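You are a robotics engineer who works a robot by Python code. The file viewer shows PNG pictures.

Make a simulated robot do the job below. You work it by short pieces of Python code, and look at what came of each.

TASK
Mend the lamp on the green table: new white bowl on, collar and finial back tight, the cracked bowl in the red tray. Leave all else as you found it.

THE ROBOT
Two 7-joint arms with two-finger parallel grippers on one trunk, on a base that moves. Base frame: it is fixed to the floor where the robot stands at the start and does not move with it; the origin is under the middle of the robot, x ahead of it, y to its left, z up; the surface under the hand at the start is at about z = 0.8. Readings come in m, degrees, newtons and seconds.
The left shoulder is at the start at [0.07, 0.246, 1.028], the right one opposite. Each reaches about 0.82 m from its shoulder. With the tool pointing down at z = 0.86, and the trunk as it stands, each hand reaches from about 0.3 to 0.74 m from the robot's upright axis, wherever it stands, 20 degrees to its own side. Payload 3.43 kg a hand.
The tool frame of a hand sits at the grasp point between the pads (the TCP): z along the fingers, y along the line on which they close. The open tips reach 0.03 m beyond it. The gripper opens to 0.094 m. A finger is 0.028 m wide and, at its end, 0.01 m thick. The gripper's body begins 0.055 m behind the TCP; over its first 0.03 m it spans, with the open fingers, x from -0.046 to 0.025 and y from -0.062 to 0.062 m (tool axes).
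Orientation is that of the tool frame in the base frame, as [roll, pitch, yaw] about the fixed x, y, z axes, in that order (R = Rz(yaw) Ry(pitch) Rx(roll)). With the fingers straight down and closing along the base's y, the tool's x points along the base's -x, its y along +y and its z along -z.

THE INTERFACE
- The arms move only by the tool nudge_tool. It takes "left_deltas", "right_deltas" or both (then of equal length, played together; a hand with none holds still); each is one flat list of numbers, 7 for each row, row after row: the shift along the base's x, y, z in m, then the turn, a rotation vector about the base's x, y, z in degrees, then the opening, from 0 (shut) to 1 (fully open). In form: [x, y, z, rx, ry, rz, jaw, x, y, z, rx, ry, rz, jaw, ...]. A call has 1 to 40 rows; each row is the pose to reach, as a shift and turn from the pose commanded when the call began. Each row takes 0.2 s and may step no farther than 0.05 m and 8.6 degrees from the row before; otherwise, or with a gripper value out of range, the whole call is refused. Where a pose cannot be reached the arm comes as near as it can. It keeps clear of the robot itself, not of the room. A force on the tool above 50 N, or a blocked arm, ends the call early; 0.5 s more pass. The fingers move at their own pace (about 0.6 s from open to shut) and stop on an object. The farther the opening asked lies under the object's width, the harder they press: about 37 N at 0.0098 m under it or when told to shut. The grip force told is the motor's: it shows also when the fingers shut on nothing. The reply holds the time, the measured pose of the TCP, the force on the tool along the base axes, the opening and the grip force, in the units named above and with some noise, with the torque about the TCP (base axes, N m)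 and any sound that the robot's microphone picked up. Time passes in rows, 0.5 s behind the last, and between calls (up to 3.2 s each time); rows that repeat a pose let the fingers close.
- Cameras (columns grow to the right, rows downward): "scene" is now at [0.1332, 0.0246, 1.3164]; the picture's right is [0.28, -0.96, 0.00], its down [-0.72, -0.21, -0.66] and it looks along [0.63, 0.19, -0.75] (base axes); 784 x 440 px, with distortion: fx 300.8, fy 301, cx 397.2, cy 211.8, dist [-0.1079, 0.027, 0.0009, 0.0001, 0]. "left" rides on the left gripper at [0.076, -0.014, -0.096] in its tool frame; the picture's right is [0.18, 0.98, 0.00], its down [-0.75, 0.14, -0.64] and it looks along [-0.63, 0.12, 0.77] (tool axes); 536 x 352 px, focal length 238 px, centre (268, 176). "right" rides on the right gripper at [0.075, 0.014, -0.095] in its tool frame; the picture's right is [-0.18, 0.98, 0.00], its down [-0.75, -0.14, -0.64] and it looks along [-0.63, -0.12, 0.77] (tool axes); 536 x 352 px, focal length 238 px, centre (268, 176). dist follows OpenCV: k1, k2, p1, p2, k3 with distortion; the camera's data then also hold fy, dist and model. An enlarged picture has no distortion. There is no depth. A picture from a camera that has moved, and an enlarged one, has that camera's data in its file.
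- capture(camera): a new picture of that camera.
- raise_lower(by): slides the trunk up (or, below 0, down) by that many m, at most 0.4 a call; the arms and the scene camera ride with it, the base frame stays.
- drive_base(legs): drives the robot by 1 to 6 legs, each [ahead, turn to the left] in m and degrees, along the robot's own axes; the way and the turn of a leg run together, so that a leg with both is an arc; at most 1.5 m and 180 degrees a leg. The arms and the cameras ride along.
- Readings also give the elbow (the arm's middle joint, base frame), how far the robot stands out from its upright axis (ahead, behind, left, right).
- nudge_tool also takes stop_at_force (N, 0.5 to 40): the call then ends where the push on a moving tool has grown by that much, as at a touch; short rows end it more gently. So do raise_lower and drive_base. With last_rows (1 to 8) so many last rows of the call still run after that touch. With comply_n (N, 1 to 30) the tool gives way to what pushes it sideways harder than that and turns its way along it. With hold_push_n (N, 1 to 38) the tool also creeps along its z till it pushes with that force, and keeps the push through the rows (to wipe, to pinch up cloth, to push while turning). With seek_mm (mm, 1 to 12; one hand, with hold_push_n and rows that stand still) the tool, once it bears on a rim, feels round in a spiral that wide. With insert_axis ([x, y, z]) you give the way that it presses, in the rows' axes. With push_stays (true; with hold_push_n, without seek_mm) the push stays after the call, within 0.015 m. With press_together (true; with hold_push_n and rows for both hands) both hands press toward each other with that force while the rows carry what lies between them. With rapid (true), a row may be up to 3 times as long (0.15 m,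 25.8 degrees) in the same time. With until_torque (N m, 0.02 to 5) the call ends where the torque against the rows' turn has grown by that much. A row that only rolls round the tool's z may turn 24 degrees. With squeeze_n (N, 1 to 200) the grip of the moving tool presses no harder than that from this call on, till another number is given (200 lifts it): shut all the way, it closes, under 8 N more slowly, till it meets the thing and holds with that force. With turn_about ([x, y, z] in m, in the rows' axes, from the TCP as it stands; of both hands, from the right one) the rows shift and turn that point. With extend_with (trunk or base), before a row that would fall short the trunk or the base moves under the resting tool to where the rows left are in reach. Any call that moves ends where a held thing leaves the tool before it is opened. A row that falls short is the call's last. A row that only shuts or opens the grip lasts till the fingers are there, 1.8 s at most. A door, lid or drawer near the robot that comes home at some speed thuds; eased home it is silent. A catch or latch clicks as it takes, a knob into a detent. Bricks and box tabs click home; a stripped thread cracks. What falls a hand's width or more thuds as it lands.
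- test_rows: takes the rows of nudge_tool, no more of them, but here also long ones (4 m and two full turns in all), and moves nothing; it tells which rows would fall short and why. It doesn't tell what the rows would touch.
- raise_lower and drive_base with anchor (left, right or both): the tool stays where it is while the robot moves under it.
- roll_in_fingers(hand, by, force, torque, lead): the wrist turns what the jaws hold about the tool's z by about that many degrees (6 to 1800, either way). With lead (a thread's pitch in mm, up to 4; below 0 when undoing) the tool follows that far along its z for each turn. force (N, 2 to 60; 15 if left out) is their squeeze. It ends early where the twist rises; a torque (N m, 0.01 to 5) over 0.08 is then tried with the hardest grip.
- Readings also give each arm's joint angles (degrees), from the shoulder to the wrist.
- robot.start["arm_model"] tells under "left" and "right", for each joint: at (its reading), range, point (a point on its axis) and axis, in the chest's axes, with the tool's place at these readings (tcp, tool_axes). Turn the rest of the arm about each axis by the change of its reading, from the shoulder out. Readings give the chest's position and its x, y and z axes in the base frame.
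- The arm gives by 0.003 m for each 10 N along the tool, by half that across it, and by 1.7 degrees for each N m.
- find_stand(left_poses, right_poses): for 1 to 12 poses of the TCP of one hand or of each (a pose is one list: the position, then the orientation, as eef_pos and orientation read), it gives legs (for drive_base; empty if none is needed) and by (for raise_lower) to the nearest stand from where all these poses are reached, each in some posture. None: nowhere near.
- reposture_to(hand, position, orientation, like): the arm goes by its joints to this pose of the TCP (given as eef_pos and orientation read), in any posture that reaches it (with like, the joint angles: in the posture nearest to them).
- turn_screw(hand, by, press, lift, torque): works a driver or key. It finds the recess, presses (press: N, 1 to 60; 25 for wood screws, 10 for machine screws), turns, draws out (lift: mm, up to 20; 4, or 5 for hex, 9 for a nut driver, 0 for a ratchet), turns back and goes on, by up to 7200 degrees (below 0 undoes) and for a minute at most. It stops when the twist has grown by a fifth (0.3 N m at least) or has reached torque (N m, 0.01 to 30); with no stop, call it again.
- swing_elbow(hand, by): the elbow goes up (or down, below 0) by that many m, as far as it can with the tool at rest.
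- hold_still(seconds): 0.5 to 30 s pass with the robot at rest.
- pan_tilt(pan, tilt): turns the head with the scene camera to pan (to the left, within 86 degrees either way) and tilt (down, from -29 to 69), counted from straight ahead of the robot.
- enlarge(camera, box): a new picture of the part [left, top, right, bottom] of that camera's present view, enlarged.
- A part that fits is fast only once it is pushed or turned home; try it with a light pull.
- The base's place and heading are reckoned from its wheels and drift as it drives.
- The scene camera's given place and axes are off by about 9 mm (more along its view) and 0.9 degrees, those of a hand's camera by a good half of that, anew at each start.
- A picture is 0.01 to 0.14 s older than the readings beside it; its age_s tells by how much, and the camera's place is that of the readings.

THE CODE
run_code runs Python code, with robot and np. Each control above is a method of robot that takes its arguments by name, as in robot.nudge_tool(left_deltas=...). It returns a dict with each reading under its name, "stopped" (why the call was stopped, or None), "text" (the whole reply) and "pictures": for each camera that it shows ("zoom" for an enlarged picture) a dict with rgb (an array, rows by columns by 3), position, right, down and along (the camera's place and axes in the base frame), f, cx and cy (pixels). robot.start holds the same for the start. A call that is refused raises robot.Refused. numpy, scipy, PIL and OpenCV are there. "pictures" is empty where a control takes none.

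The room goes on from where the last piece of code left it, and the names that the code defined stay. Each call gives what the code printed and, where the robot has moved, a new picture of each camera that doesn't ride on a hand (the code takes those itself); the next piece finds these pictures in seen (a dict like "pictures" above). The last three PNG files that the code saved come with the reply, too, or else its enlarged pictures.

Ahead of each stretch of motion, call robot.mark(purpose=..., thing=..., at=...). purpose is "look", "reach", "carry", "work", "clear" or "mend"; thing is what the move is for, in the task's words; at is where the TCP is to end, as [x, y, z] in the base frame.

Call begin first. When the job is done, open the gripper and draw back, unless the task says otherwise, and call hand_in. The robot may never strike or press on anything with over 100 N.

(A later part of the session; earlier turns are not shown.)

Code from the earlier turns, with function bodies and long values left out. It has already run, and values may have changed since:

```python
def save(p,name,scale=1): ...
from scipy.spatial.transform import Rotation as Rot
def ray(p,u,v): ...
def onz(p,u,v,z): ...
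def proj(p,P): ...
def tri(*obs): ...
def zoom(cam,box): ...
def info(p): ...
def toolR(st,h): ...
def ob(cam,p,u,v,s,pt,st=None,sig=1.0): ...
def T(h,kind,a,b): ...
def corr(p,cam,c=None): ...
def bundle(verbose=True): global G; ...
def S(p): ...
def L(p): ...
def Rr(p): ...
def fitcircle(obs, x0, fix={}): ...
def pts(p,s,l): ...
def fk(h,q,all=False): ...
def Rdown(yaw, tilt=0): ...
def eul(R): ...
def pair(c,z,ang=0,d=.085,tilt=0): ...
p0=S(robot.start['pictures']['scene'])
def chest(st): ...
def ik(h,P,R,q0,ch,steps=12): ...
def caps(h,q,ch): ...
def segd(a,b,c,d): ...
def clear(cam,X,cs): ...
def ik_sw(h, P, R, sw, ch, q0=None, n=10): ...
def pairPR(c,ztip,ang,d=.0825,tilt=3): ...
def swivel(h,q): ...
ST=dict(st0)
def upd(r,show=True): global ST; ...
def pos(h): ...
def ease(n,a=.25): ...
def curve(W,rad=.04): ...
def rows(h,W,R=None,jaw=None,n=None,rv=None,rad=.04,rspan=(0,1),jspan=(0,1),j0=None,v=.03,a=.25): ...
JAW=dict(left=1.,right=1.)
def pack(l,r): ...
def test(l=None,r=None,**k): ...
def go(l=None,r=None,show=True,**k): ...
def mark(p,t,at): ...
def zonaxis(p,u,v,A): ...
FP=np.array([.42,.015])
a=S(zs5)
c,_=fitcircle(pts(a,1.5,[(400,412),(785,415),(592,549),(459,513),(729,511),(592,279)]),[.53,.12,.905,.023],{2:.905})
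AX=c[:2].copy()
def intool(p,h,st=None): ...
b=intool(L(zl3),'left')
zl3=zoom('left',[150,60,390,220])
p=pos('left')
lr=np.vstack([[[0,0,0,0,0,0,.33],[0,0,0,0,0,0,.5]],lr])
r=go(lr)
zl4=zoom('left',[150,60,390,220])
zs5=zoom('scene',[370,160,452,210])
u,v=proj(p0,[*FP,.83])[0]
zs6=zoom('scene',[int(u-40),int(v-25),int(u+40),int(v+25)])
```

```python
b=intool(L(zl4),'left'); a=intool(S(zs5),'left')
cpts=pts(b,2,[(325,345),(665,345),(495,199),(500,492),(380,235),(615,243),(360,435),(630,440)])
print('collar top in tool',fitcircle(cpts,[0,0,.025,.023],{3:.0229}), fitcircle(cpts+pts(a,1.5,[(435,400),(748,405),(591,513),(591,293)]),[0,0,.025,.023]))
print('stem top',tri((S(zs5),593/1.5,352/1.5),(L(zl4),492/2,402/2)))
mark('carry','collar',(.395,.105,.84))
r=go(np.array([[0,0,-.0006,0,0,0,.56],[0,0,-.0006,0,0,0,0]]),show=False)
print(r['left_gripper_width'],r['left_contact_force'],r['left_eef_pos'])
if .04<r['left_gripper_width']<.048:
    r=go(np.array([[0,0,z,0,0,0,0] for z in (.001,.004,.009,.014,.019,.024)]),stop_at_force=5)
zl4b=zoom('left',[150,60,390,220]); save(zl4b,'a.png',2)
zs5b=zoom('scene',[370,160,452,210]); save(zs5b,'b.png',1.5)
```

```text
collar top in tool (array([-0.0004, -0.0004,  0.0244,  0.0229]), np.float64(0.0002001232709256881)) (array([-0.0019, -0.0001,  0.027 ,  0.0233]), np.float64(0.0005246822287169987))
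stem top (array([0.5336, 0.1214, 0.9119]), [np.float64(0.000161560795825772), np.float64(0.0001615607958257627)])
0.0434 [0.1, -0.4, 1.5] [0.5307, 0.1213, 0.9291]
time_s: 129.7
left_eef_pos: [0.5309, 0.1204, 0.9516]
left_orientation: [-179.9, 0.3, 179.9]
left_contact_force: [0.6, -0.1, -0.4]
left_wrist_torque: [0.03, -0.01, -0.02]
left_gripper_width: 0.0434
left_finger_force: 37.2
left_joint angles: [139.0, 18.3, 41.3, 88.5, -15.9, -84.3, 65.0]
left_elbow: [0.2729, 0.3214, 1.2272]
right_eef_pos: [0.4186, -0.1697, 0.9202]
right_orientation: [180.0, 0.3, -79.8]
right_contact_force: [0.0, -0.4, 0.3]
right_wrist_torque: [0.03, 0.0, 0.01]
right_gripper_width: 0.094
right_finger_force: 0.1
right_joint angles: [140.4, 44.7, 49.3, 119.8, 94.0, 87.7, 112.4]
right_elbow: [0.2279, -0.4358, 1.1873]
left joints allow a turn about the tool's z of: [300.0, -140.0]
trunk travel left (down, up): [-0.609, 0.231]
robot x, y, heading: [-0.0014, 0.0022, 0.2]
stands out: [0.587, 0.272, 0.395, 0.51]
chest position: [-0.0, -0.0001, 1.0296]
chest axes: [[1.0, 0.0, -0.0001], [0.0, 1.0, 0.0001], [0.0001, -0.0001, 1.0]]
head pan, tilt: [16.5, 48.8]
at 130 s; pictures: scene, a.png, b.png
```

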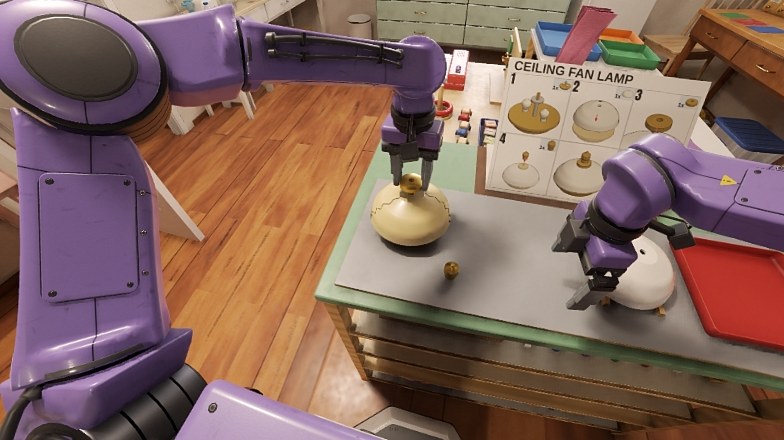

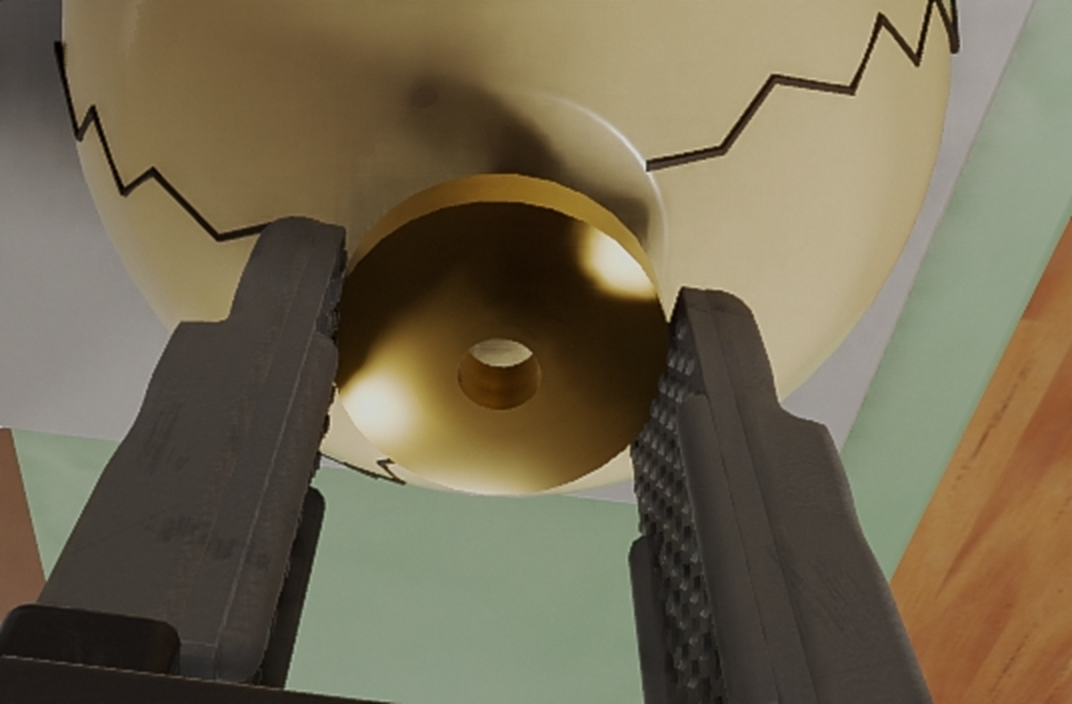

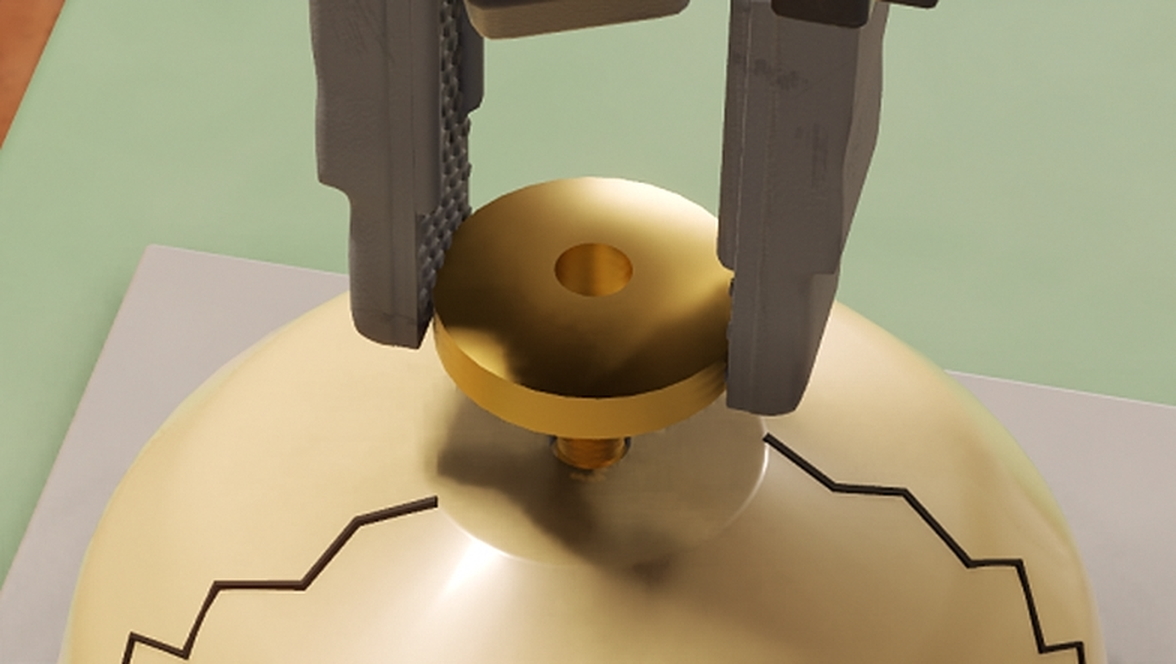

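```python
CP=np.array([.397,.105]); p=pos('left')
mark('carry','collar',(*CP,.8395))
lr=rows('left',[(p[0],p[1],.965),(*CP,.96),(*CP,.845)],R=Rdown(180),n=13,rad=[.01,.06])
r=go(lr,show=False)
if not r['stopped']:
    r=go(np.array([[0,0,-.002*k,0,0,0,0] for k in range(1,8)]),stop_at_force=3)
else: print(r['text'])
zl5=robot.capture(camera='left')['pictures']['left']; save(zl5,'a.png',2)
zs7=zoom('scene',[375,165,447,205]); save(zs7,'b.png',1.5)
zs8=zoom('scene',[350,160,470,260]); save(zs8,'c.png',1.5)
```

```text
time_s: 134.5
left_eef_pos: [0.3967, 0.1066, 0.8391]
left_orientation: [-180.0, -0.1, -180.0]
left_contact_force: [0.4, 0.5, 0.6]
left_wrist_torque: [-0.01, -0.03, 0.01]
left_gripper_width: 0.0434
left_finger_force: 36.2
left_joint angles: [143.9, 19.1, 36.6, 122.3, -35.0, -55.5, 76.6]
left_elbow: [0.2529, 0.325, 1.2424]
right_eef_pos: [0.4186, -0.1697, 0.9201]
right_orientation: [180.0, 0.3, -79.8]
right_contact_force: [0.1, -0.3, 0.4]
right_wrist_torque: [-0.03, 0.01, 0.01]
right_gripper_width: 0.094
right_finger_force: 0.1
right_joint angles: [140.5, 44.7, 49.3, 119.8, 94.0, 87.8, 112.3]
right_elbow: [0.2279, -0.4358, 1.1873]
left joints allow a turn about the tool's z of: [310.0, -150.0]
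trunk travel left (down, up): [-0.609, 0.231]
robot x, y, heading: [-0.0014, 0.0022, 0.2]
stands out: [0.483, 0.272, 0.396, 0.51]
chest position: [-0.0, -0.0001, 1.0292]
chest axes: [[1.0, 0.0, -0.0001], [0.0, 1.0, 0.0], [0.0001, 0.0, 1.0]]
head pan, tilt: [16.5, 48.8]
stopped in row 6 (left hand): the force on the tool changed by as much as was asked; the commanded pose now lies on the row's line, as far along as the tool got
at 135 s; pictures: scene, a.png, b.png, c.png
```

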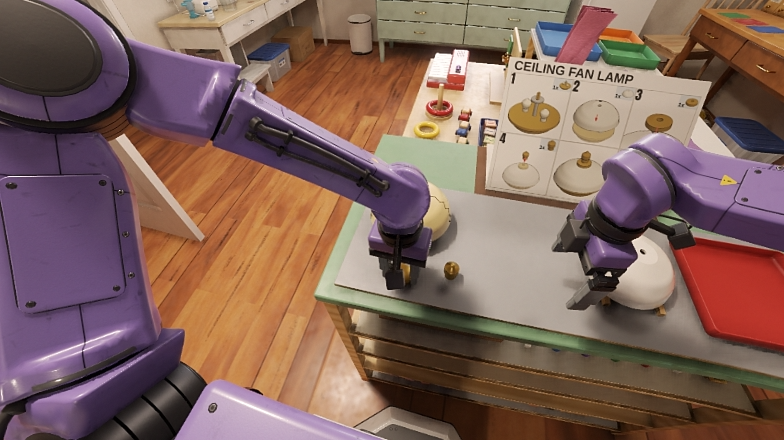

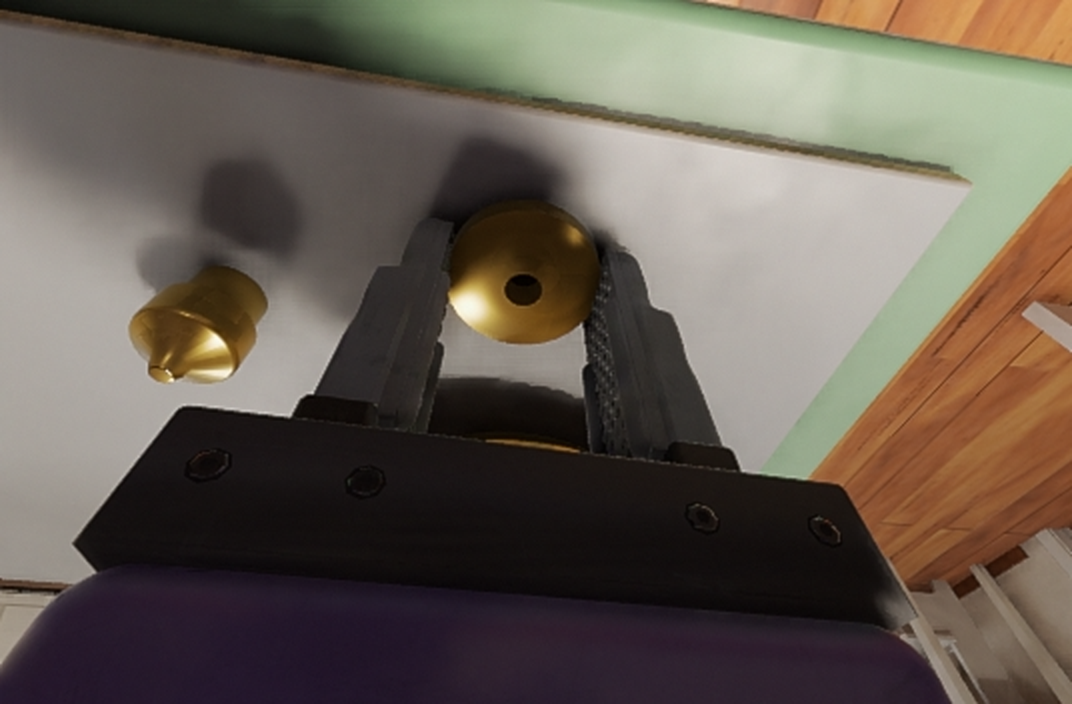

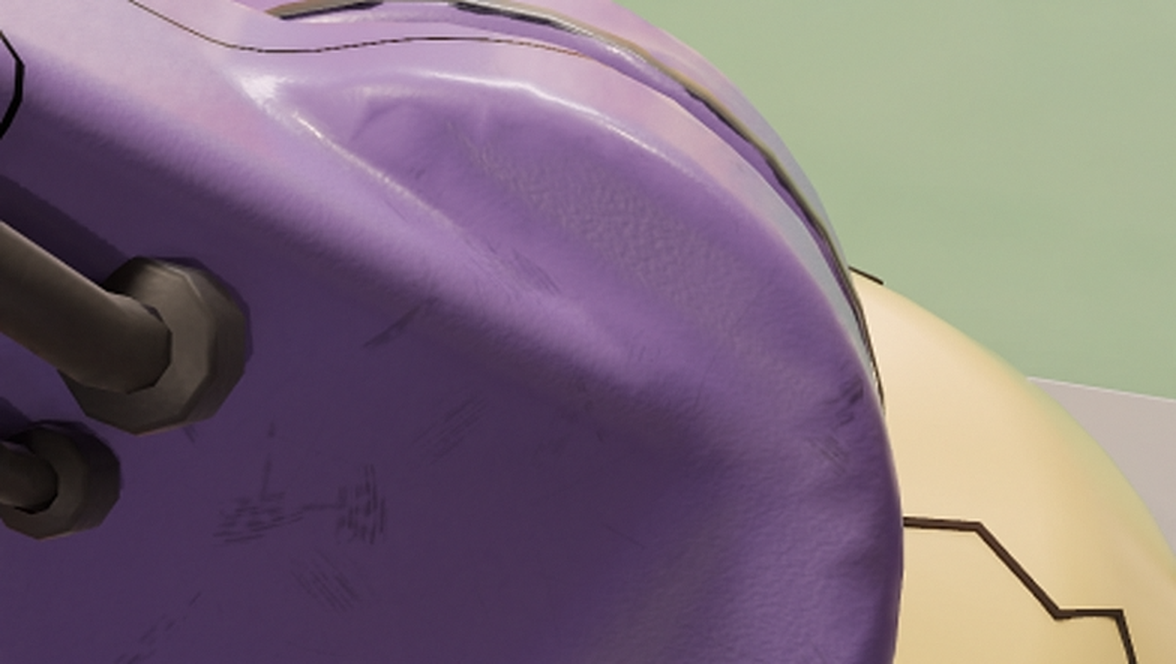

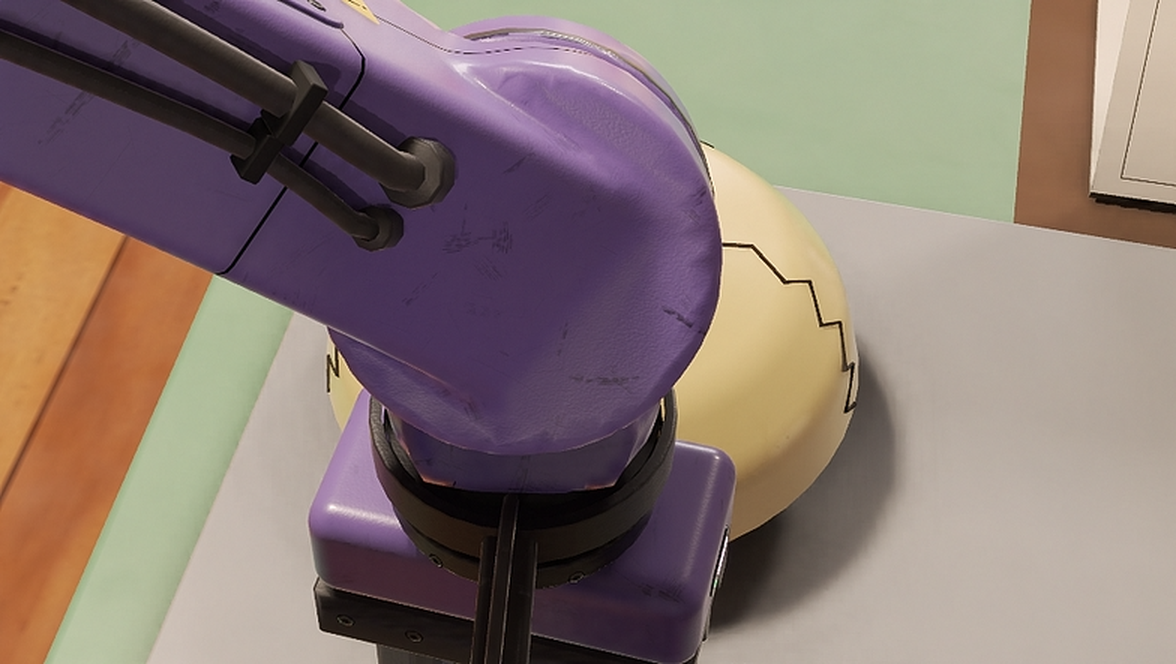

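```python
FP=onz(S(zs6),603/1.5,258/1.5,.8455)[:2]; print('finial',FP,tri((S(zs6),603/1.5,258/1.5),(L(zl5),160/2,375/2)))
CP=pos('left')[:2]+[.0005,0]
PROF=np.array([(0,.0585),(.0255,.0585),(.047,.049),(.058,.044),(.065,.039),(.075,.027),(.080,.021),(.082,.012),(.0837,0),(.0837,-.03)])
def bowlpts(c,zr):
    s=np.concatenate([[0],np.cumsum(np.linalg.norm(np.diff(PROF,axis=0),axis=1))]); t=np.linspace(0,s[-1],50)
    r=np.interp(t,s,PROF[:,0]);z=np.interp(t,s,PROF[:,1]); a=np.linspace(0,2*np.pi,160)
    return np.stack([c[0]+np.outer(r,np.cos(a)),c[1]+np.outer(r,np.sin(a)),zr+np.outer(z,a*0+1)],-1).reshape(-1,3)
def cylpts(c,r,z0,z1):
    a=np.linspace(0,2*np.pi,30); return np.array([[c[0]+rr*np.cos(t),c[1]+rr*np.sin(t),z] for t in a for z in np.linspace(z0,z1,8) for rr in (r,r/2)])
def boxd(X,lo,hi):
    d=np.maximum(np.array(lo)-X,X-np.array(hi)); return (np.linalg.norm(np.maximum(d,0),axis=1)+np.minimum(d.max(1),0)).min()
def handd(P,R,jaw,X):
    Y=(X-P)@R; w=jaw*.047
    return min(boxd(Y,(-.014,w,0),(.014,w+.01,.03)),boxd(Y,(-.014,-w-.01,0),(.014,-w,.03)),boxd(Y,(-.014,w,-.08),(.014,w+.016,.008)),boxd(Y,(-.014,-w-.016,-.08),(.014,-w,.008)),boxd(Y,(-.046,-.062,-.2),(.04,.062,-.055)),boxd(Y,(.05,-.04,-.14),(.11,.04,-.08)))
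def pathd(h,rw,obs):
    P0=pos(h);R0=toolR(ST,h)
    return {k:round(float(min(handd(P0+r[:3],Rot.from_rotvec(r[3:6],degrees=True).as_matrix()@R0,r[6],X) for r in rw)),4) for k,X in obs.items()}
def steps(rw):
    rw=np.vstack([np.zeros(7),rw]); return np.linalg.norm(np.diff(rw[:,:3],axis=0),axis=1).max().round(4),np.linalg.norm(np.diff(rw[:,3:6],axis=0),axis=1).max().round(2)
WB=np.array([.5128,-.3161])
obs=dict(lamp=bowlpts(AX,.838),white=bowlpts(WB,.825),finial=cylpts(FP,.014,.81,.846),collar=cylpts(CP,.023,.808,.818))
ANG=20; U=np.array([-np.sin(np.radians(ANG)),np.cos(np.radians(ANG)),0])
(PL,RL),(PR,RR)=pairPR(AX,.838,ANG,d=.091)
p=pos('left')
lr=rows('left',[(p[0],p[1],.89),(.43,.225,.9),PL+U*.03+[0,0,.012],PL],R=RL,jaw=1,j0=.62,n=20,rad=[.035,.05,.02],rspan=(.1,.8),jspan=(.05,.5))
lr=np.vstack([[[0,0,0,0,0,0,.62]],lr])
rr=rows('right',[PR-U*.05+[0,0,.012],PR],R=RR,n=21,rad=.04,rspan=(0,.8))
print(pathd('left',lr,obs),pathd('right',rr,obs),steps(lr),steps(rr)); test(lr,rr)
```

```text
finial [0.4234 0.0151] (array([0.4239, 0.0152, 0.845 ]), [np.float64(0.0002768255977924523), np.float64(0.0002768255977925463)])
{'lamp': 0.0067, 'white': 0.2911, 'finial': 0.0337, 'collar': 0.0062} {'lamp': 0.0066, 'white': 0.081, 'finial': 0.0633, 'collar': 0.1103} (np.float64(0.0157), np.float64(6.43)) (np.float64(0.0166), np.float64(0.78))
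every row is in reach
at 135 s; pictures: scene
```

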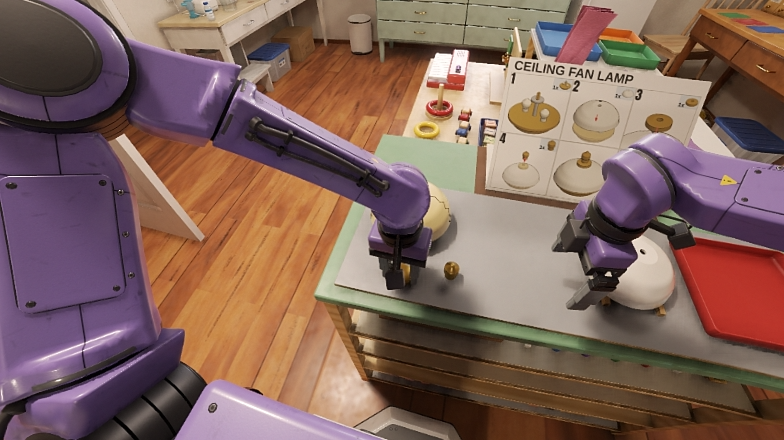

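```python
mark('reach','cracked bowl',PL)
r=go(lr,rr)
pl=zoom('left',[120,60,420,250]); save(pl,'a.png',2)
pr=zoom('right',[120,60,420,250]); save(pr,'b.png',2)
ps=zoom('scene',[335,160,485,265]); save(ps,'c.png',1.5)
```

```text
time_s: 139.1
left_eef_pos: [0.4991, 0.2078, 0.869]
left_orientation: [-179.8, 2.9, 110.0]
left_contact_force: [-0.6, -0.6, 0.6]
left_wrist_torque: [-0.03, 0.0, -0.02]
left_gripper_width: 0.0941
left_finger_force: 0.0
left_joint angles: [130.6, 42.9, 45.1, 105.0, -40.4, -80.0, -1.6]
left_elbow: [0.2572, 0.4277, 1.1569]
right_eef_pos: [0.5631, 0.0344, 0.8672]
right_orientation: [-180.0, 2.8, -70.0]
right_contact_force: [-0.6, -0.3, 0.5]
right_wrist_torque: [0.01, -0.01, 0.0]
right_gripper_width: 0.094
right_finger_force: 0.1
right_joint angles: [111.8, -0.3, 59.6, 62.0, 100.9, 88.7, 95.2]
right_elbow: [0.3438, -0.22, 1.1214]
left joints allow a turn about the tool's z of: [190.0, -240.0]
right joints allow a turn about the tool's z of: [80.0, -260.0]
trunk travel left (down, up): [-0.609, 0.231]
robot x, y, heading: [-0.0014, 0.0022, 0.2]
stands out: [0.628, 0.272, 0.508, 0.312]
chest position: [0.0011, 0.0005, 1.0286]
chest axes: [[1.0, 0.0, -0.0002], [0.0, 1.0, -0.0001], [0.0002, 0.0001, 1.0]]
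head pan, tilt: [16.5, 48.8]
at 139 s; pictures: scene, a.png, b.png, c.png
```

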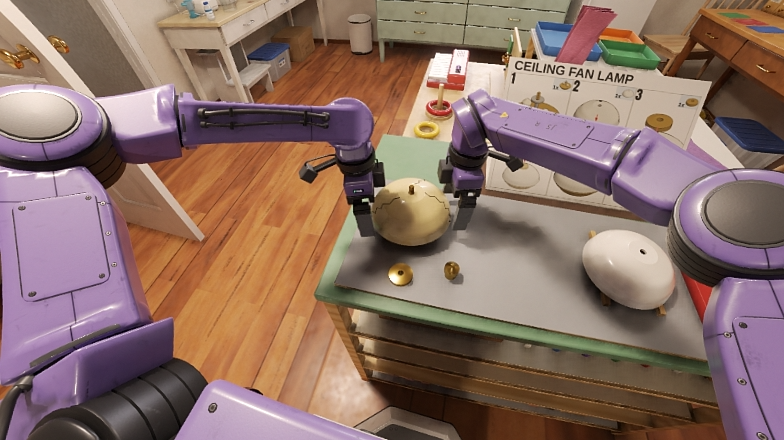

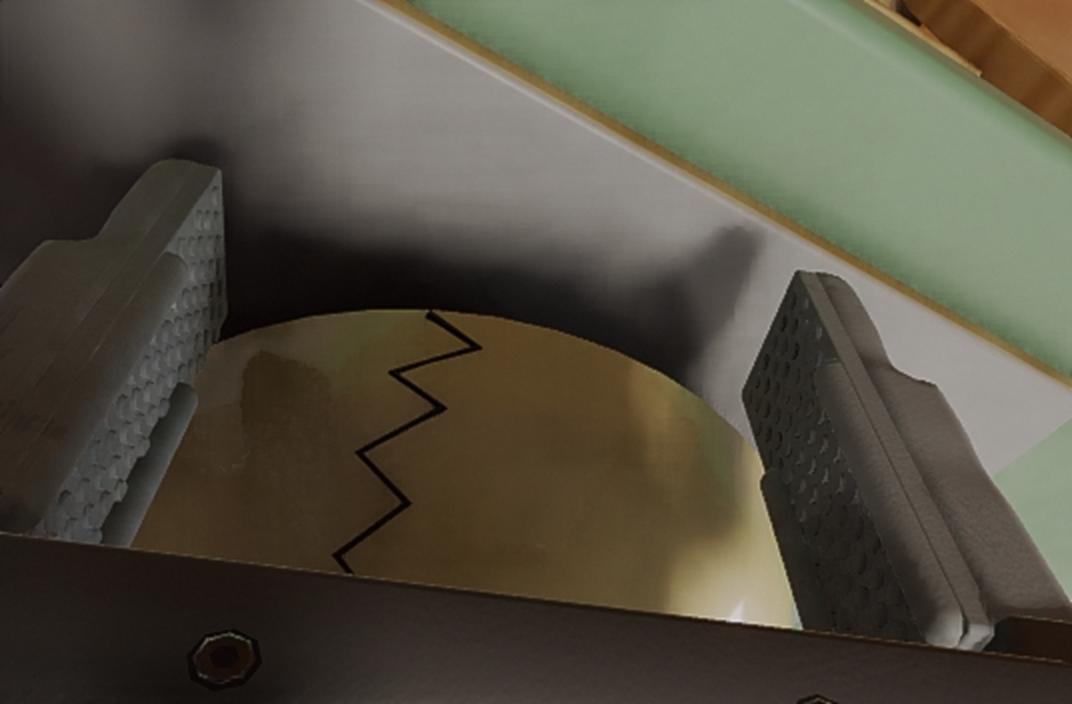

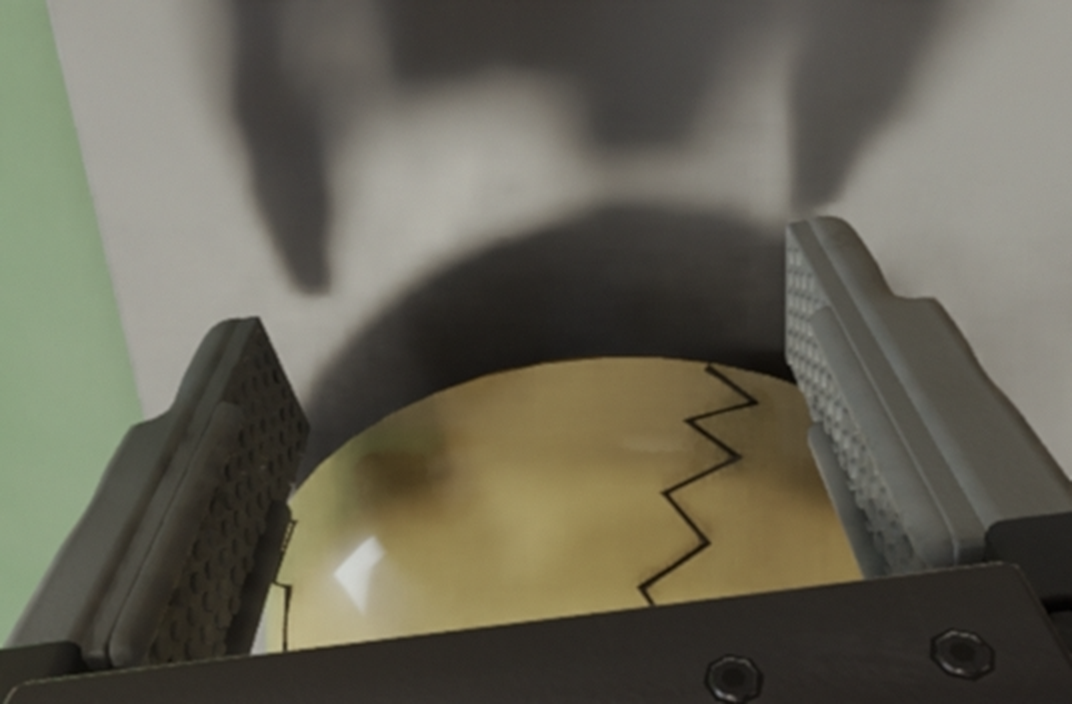

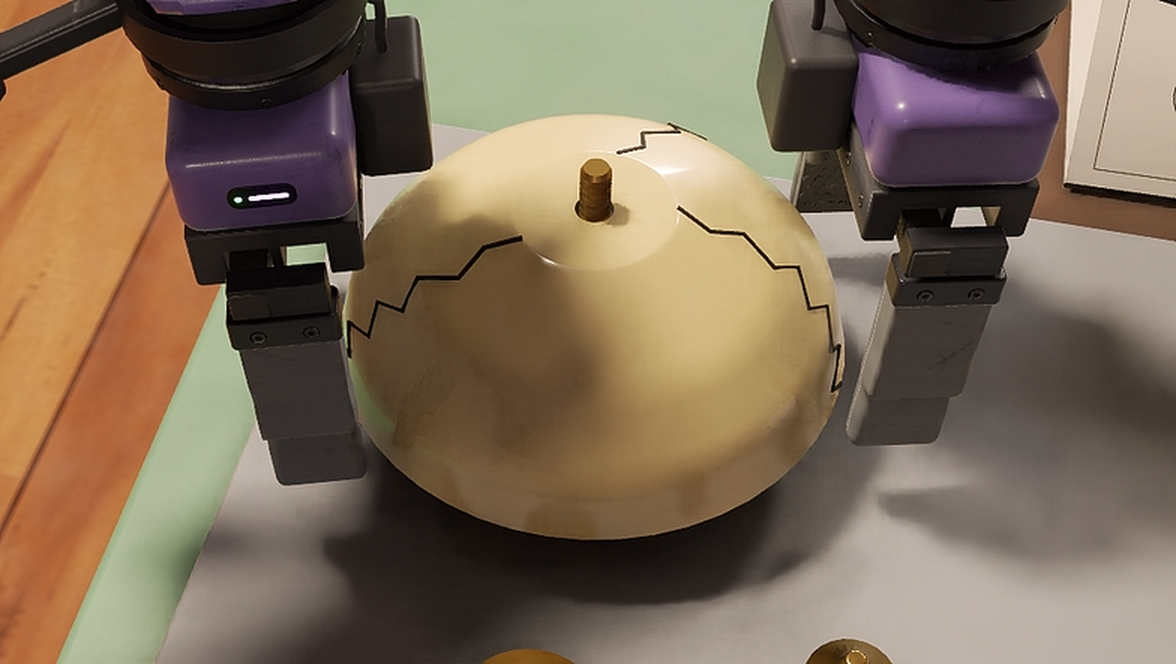

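```python
ol=pts(L(pl),2,[(240,335),(320,315),(400,309),(500,317),(600,346),(680,385),(740,433)])
orr=pts(Rr(pr),2,[(310,473),(380,421),(460,385),(540,363),(620,356),(690,360),(780,379)])
os_=pts(S(ps),1.5,[(400,460),(470,512),(590,540),(700,520),(780,470),(830,402)])
print('all',fitcircle(ol+orr+os_,[.53,.12,.838,.084]))
for n,o in (('l',ol),('r',orr),('s',os_)): print(n,fitcircle(o,[.53,.12,.838,.084],{3:.0837}),fitcircle(o,[.53,.12,.838,.084],{2:.838,3:.0837}))
print('hole',fitcircle(pts(S(ps),1.5,[(574,207),(615,207),(594,223)]),[.53,.12,.897,.006],{2:.897}),'stem top',onz(S(ps),595/1.5,167/1.5,.915))
for h in ('left','right'):
    print(h,[pos(h)+toolR(ST,h)@[-.0135,s*.0476,.0304] for s in (1,-1)])
```

```text
all (array([0.5303, 0.1211, 0.8382, 0.0832]), np.float64(0.001589008349239182))
l (array([0.5315, 0.1217, 0.8394, 0.0837]), np.float64(0.00022826701573275265)) (array([0.532 , 0.1209, 0.838 , 0.0837]), np.float64(0.0002952346826540775))
r (array([0.5301, 0.1202, 0.8403, 0.0837]), np.float64(0.00030679378801280743)) (array([0.5299, 0.1219, 0.838 , 0.0837]), np.float64(0.0003969815950270045))
s (array([0.5419, 0.1231, 0.8207, 0.0837]), np.float64(0.0009586235535695015)) (array([0.5307, 0.1212, 0.838 , 0.0837]), np.float64(0.0015591957594384281))
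hole (array([0.5305, 0.121 , 0.897 , 0.0064]), np.float64(5.4756546519207916e-15)) stem top [0.5304 0.1212 0.915 ]
left [array([0.5489, 0.2099, 0.8392]), array([0.4594, 0.1774, 0.8395])]
right [array([0.5133, 0.0322, 0.8375]), array([0.6027, 0.0647, 0.8375])]
at 139 s; pictures: none, as the robot has not moved
```

```python
(PL,RL),(PR,RR)=pairPR(AX,.836,ANG,d=.082)
mark('reach','cracked bowl',PL)
lr=rows('left',[PL+U*.004,PL],R=RL,n=5,rad=.002); rr=rows('right',[PR-U*.004,PR],R=RR,n=5,rad=.002)
r=go(lr,rr)
def state():
    for h in ('left','right'):
        f=np.array(ST.get(h+'_mean force',ST[h+'_contact_force'])); print(h,pos(h),ST[h+'_orientation'],'F',f,'T',ST[h+'_wrist_torque'],'w',ST[h+'_gripper_width'],'q',ST[h+'_joint angles'])
    print('gap',np.linalg.norm(pos('left')-pos('right')).round(4),'mid',(pos('left')+pos('right'))/2,'base',ST['robot x, y, heading'],'chest',ST['chest position'],'stopped',ST['stopped'])
    for l in ST['text'].splitlines():
        if 'sound' in l or 'heard' in l: print(l)
state(); print(PL,PR)
def shots(box=[335,160,485,265]):
    global pl,pr,ps
    pl=zoom('left',[120,60,420,250]); save(pl,'a.png',2)
    pr=zoom('right',[120,60,420,250]); save(pr,'b.png',2)
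    ps=zoom('scene',box); save(ps,'c.png',1.5)
shots()
```

```text
time_s: 140.4
left_eef_pos: [0.5026, 0.2009, 0.8649]
left_orientation: [179.9, 3.2, 110.0]
left_contact_force: [-1.0, 1.0, -0.2]
left_wrist_torque: [0.0, 0.03, -0.07]
left_gripper_width: 0.0941
left_finger_force: 0.2
left_joint angles: [129.8, 41.6, 45.4, 104.6, -40.9, -78.6, -1.5]
left_elbow: [0.2599, 0.4233, 1.1626]
right_eef_pos: [0.5578, 0.0405, 0.8651]
right_orientation: [-179.9, 3.2, -69.7]
right_contact_force: [-0.1, 0.0, 0.0]
right_wrist_torque: [0.0, 0.03, 0.06]
right_gripper_width: 0.094
right_finger_force: 0.0
right_joint angles: [111.5, -1.0, 60.0, 61.9, 101.0, 88.4, 96.0]
right_elbow: [0.3448, -0.2154, 1.1198]
left joints allow a turn about the tool's z of: [190.0, -240.0]
right joints allow a turn about the tool's z of: [80.0, -260.0]
trunk travel left (down, up): [-0.609, 0.231]
robot x, y, heading: [-0.0014, 0.0022, 0.2]
stands out: [0.624, 0.272, 0.503, 0.311]
chest position: [0.0011, 0.0004, 1.0286]
chest axes: [[1.0, 0.0, -0.0002], [0.0, 1.0, -0.0001], [0.0002, 0.0001, 1.0]]
head pan, tilt: [16.5, 48.8]
left [0.5026 0.2009 0.8649] [179.9, 3.2, 110.0] F [-1.   1.  -0.2] T [0.0, 0.03, -0.07] w 0.0941 q [129.8, 41.6, 45.4, 104.6, -40.9, -78.6, -1.5]
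right [0.5578 0.0405 0.8651] [-179.9, 3.2, -69.7] F [-0.1  0.   0. ] T [0.0, 0.03, 0.06] w 0.094 q [111.5, -1.0, 60.0, 61.9, 101.0, 88.4, 96.0]
gap 0.1696 mid [0.5302 0.1207 0.865 ] base [-0.0014, 0.0022, 0.2] chest [0.0011, 0.0004, 1.0286] stopped None
[0.5019 0.1995 0.866 ] [0.5591 0.0425 0.866 ]
at 140 s; pictures: scene, a.png, b.png, c.png
```

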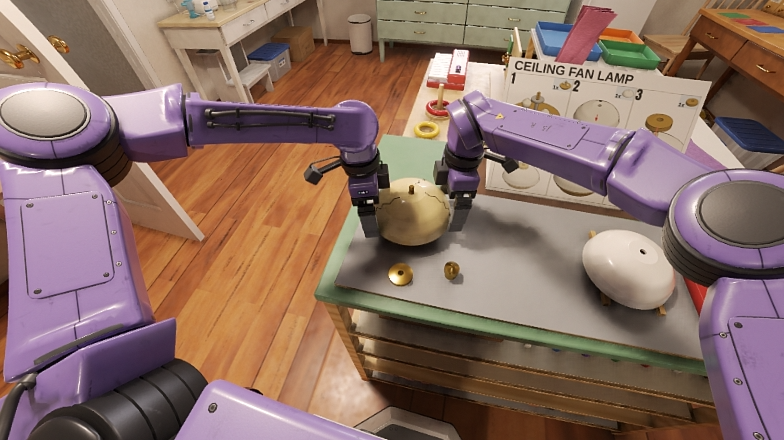

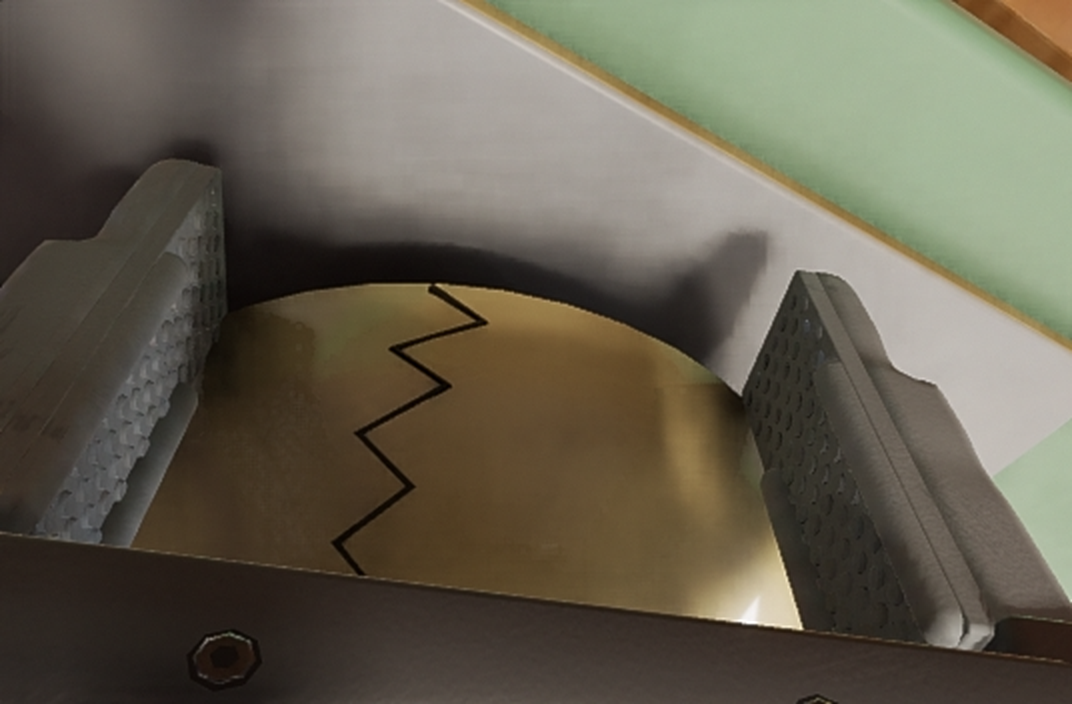

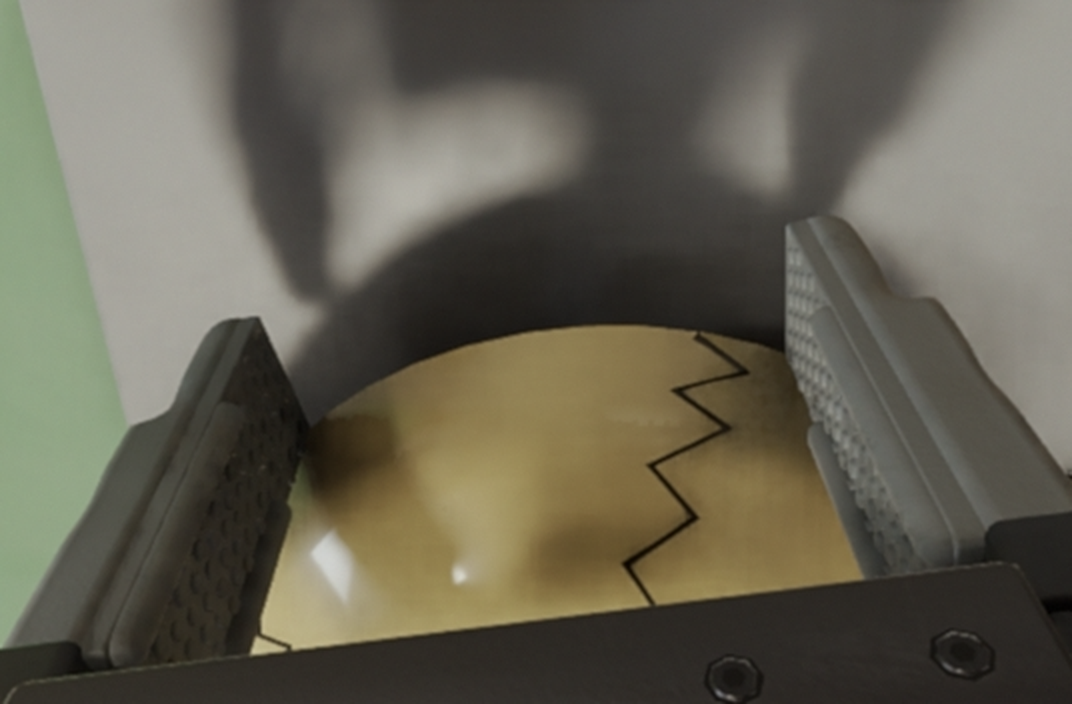

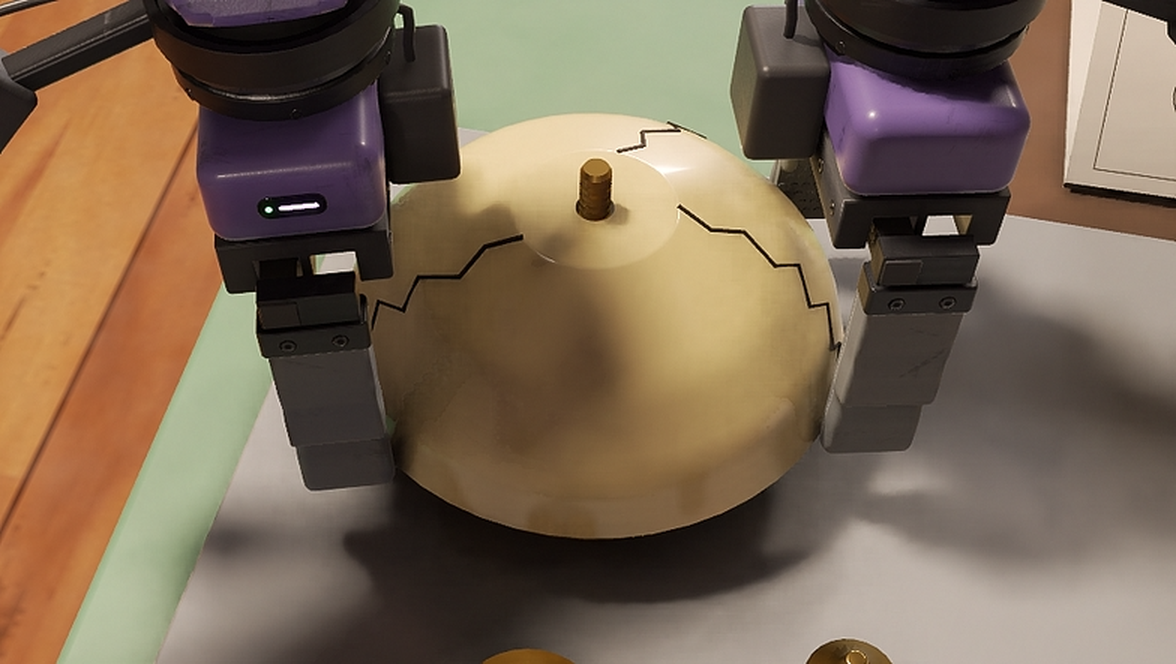

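```python
def half(): return [float(x) for x in (pos('left')-pos('right'))/2]
def both(rw,F=12,show=False,**k):
    rw=np.array(rw,float)
    r=go(rw,rw,show=show,press_together=True,hold_push_n=F,turn_about=half(),**k); state(); return r
mark('carry','cracked bowl',pos('left')+[0,0,.1])
r=both([[0,0,0,0,0,0,1]]*6,show=True)
shots()
```

```text
time_s: 141.7
left_eef_pos: [0.5027, 0.1993, 0.864]
left_orientation: [179.9, 2.4, 110.0]
left_contact_force: [-3.0, 10.6, 2.2]
left_mean force: [-2.76, 9.11, 1.43]
left_wrist_torque: [0.3, 0.08, 0.05]
left_gripper_width: 0.0942
left_finger_force: 0.8
left_joint angles: [129.7, 40.8, 45.3, 104.1, -40.7, -79.0, -1.2]
left_elbow: [0.2634, 0.4178, 1.1629]
right_eef_pos: [0.5582, 0.0409, 0.8654]
right_orientation: [-180.0, 2.7, -69.7]
right_contact_force: [2.6, -11.0, 1.0]
right_mean force: [1.86, -9.22, 0.91]
right_wrist_torque: [-0.26, -0.07, 0.21]
right_gripper_width: 0.094
right_finger_force: 0.1
right_joint angles: [111.5, -1.5, 59.8, 61.4, 100.8, 88.8, 95.7]
right_elbow: [0.3452, -0.2131, 1.1189]
left joints allow a turn about the tool's z of: [190.0, -240.0]
right joints allow a turn about the tool's z of: [80.0, -260.0]
trunk travel left (down, up): [-0.609, 0.231]
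robot x, y, heading: [-0.0014, 0.0022, 0.2]
stands out: [0.624, 0.272, 0.499, 0.311]
chest position: [0.0007, 0.0004, 1.0286]
chest axes: [[1.0, 0.0, 0.0003], [0.0, 1.0, -0.0001], [-0.0003, 0.0001, 1.0]]
head pan, tilt: [16.5, 48.8]
left [0.5027 0.1993 0.864 ] [179.9, 2.4, 110.0] F [-2.76  9.11  1.43] T [0.3, 0.08, 0.05] w 0.0942 q [129.7, 40.8, 45.3, 104.1, -40.7, -79.0, -1.2]
right [0.5582 0.0409 0.8654] [-180.0, 2.7, -69.7] F [ 1.86 -9.22  0.91] T [-0.26, -0.07, 0.21] w 0.094 q [111.5, -1.5, 59.8, 61.4, 100.8, 88.8, 95.7]
gap 0.1678 mid [0.5305 0.1201 0.8647] base [-0.0014, 0.0022, 0.2] chest [0.0007, 0.0004, 1.0286] stopped None
at 142 s; pictures: scene, a.png, b.png, c.png
```

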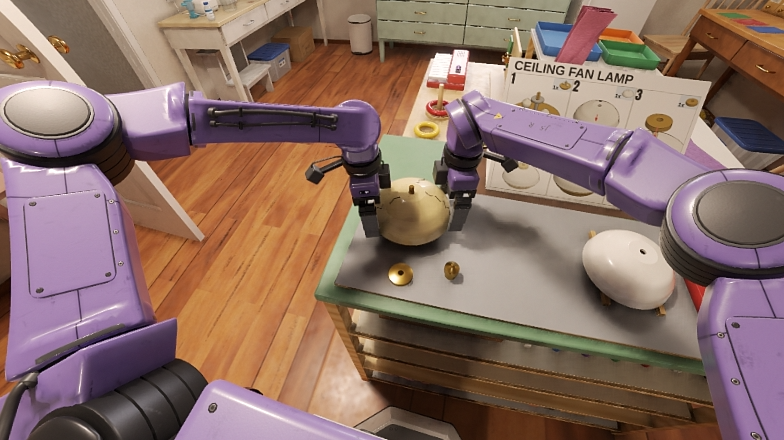

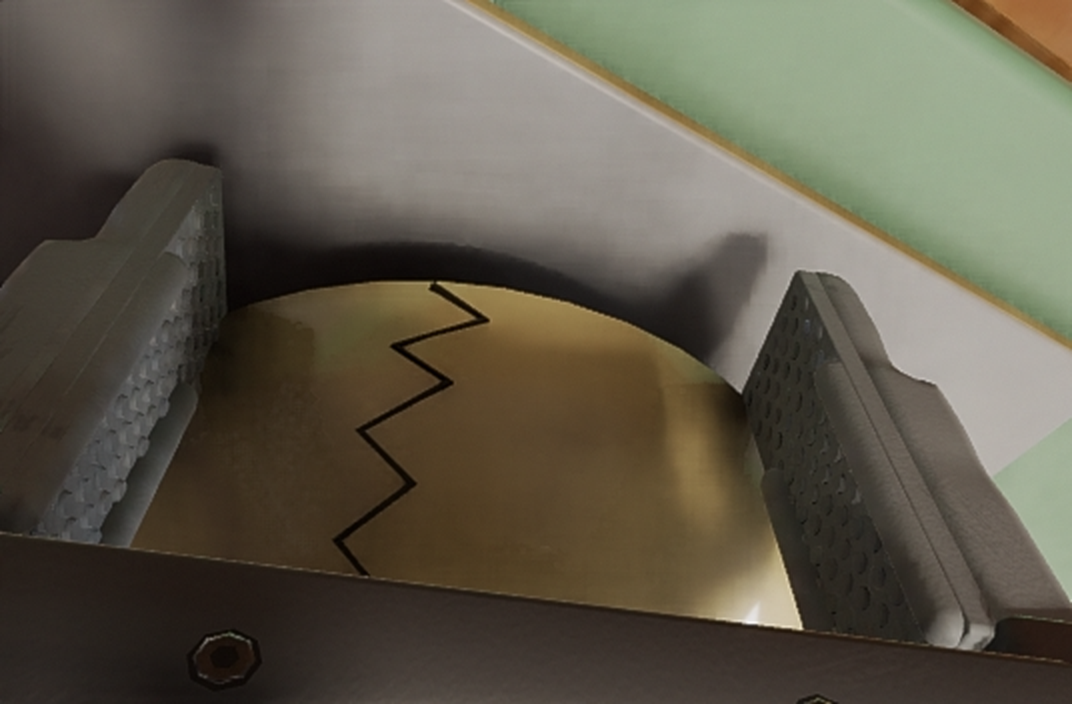

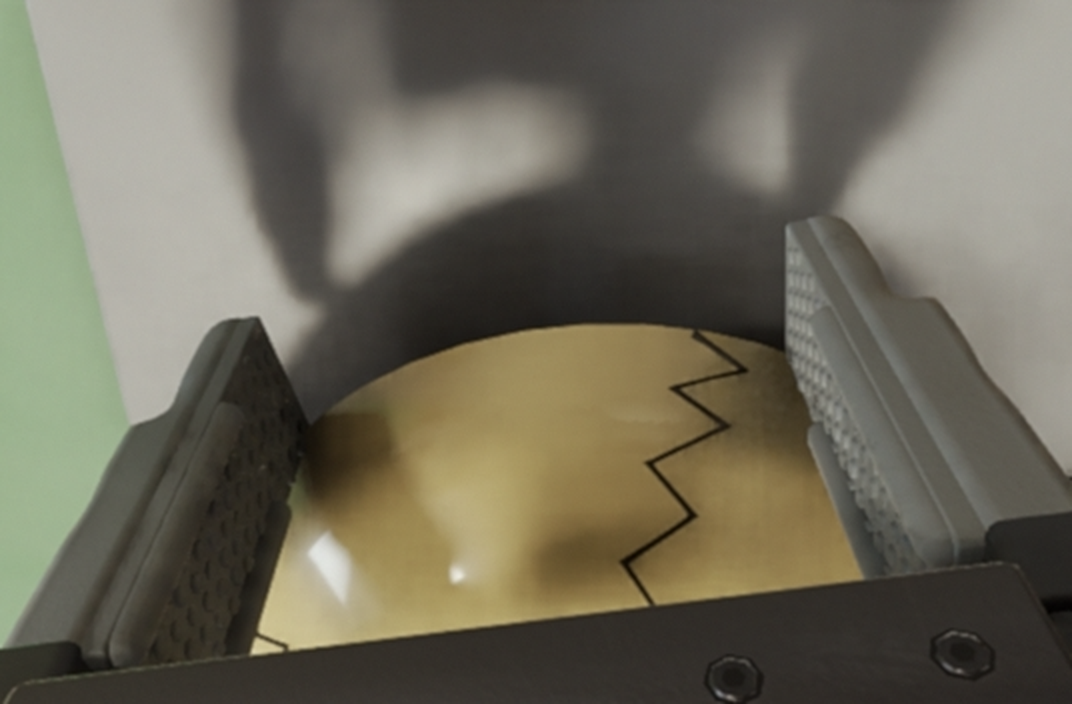

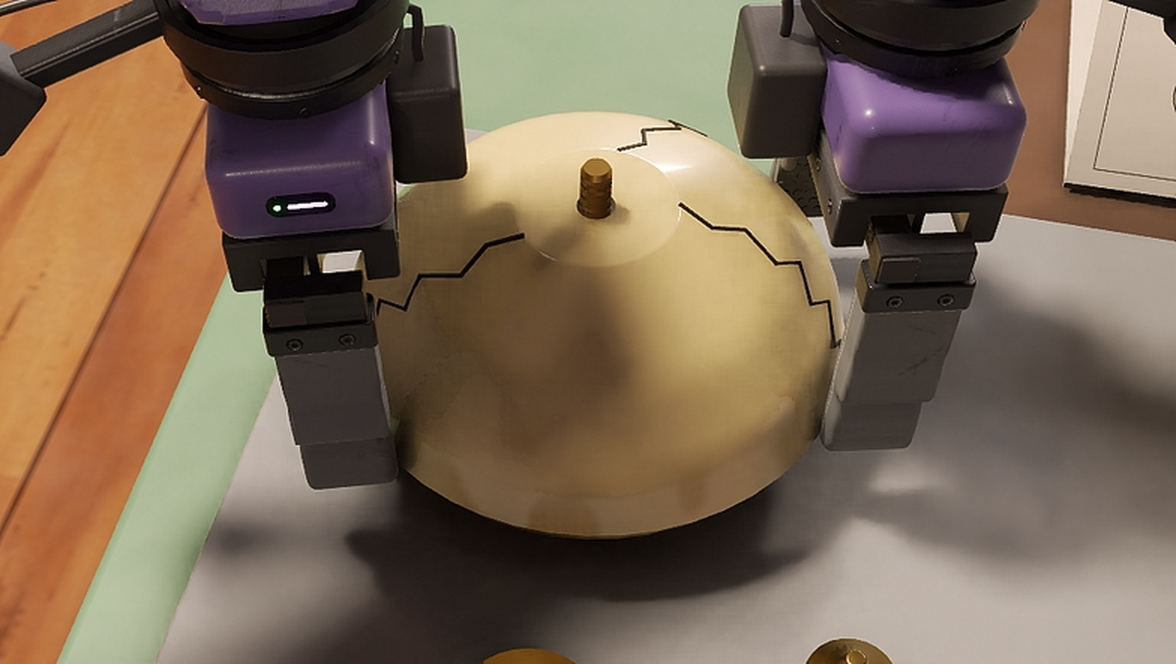

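```python
r=both([[0,0,.026*s,0,0,0,1] for s in ease(9,.35)])
shots([335,150,485,255])
```

```text
left [0.5026 0.1994 0.8887] [179.9, 2.3, 110.0] F [-3.8 12.1 -1.2] T [0.34, 0.06, 0.0] w 0.0942 q [132.6, 40.5, 45.6, 103.6, -37.1, -82.1, -0.9]
right [0.5595 0.0412 0.8901] [179.9, 2.4, -69.7] F [  2.4 -12.2  -0.9] T [-0.39, -0.05, 0.19] w 0.094 q [113.8, -1.6, 60.5, 60.8, 101.0, 91.8, 94.0]
gap 0.1681 mid [0.5311 0.1203 0.8894] base [-0.0014, 0.0022, 0.2] chest [0.0014, 0.0006, 1.0286] stopped None
at 144 s; pictures: scene, a.png, b.png, c.png
```

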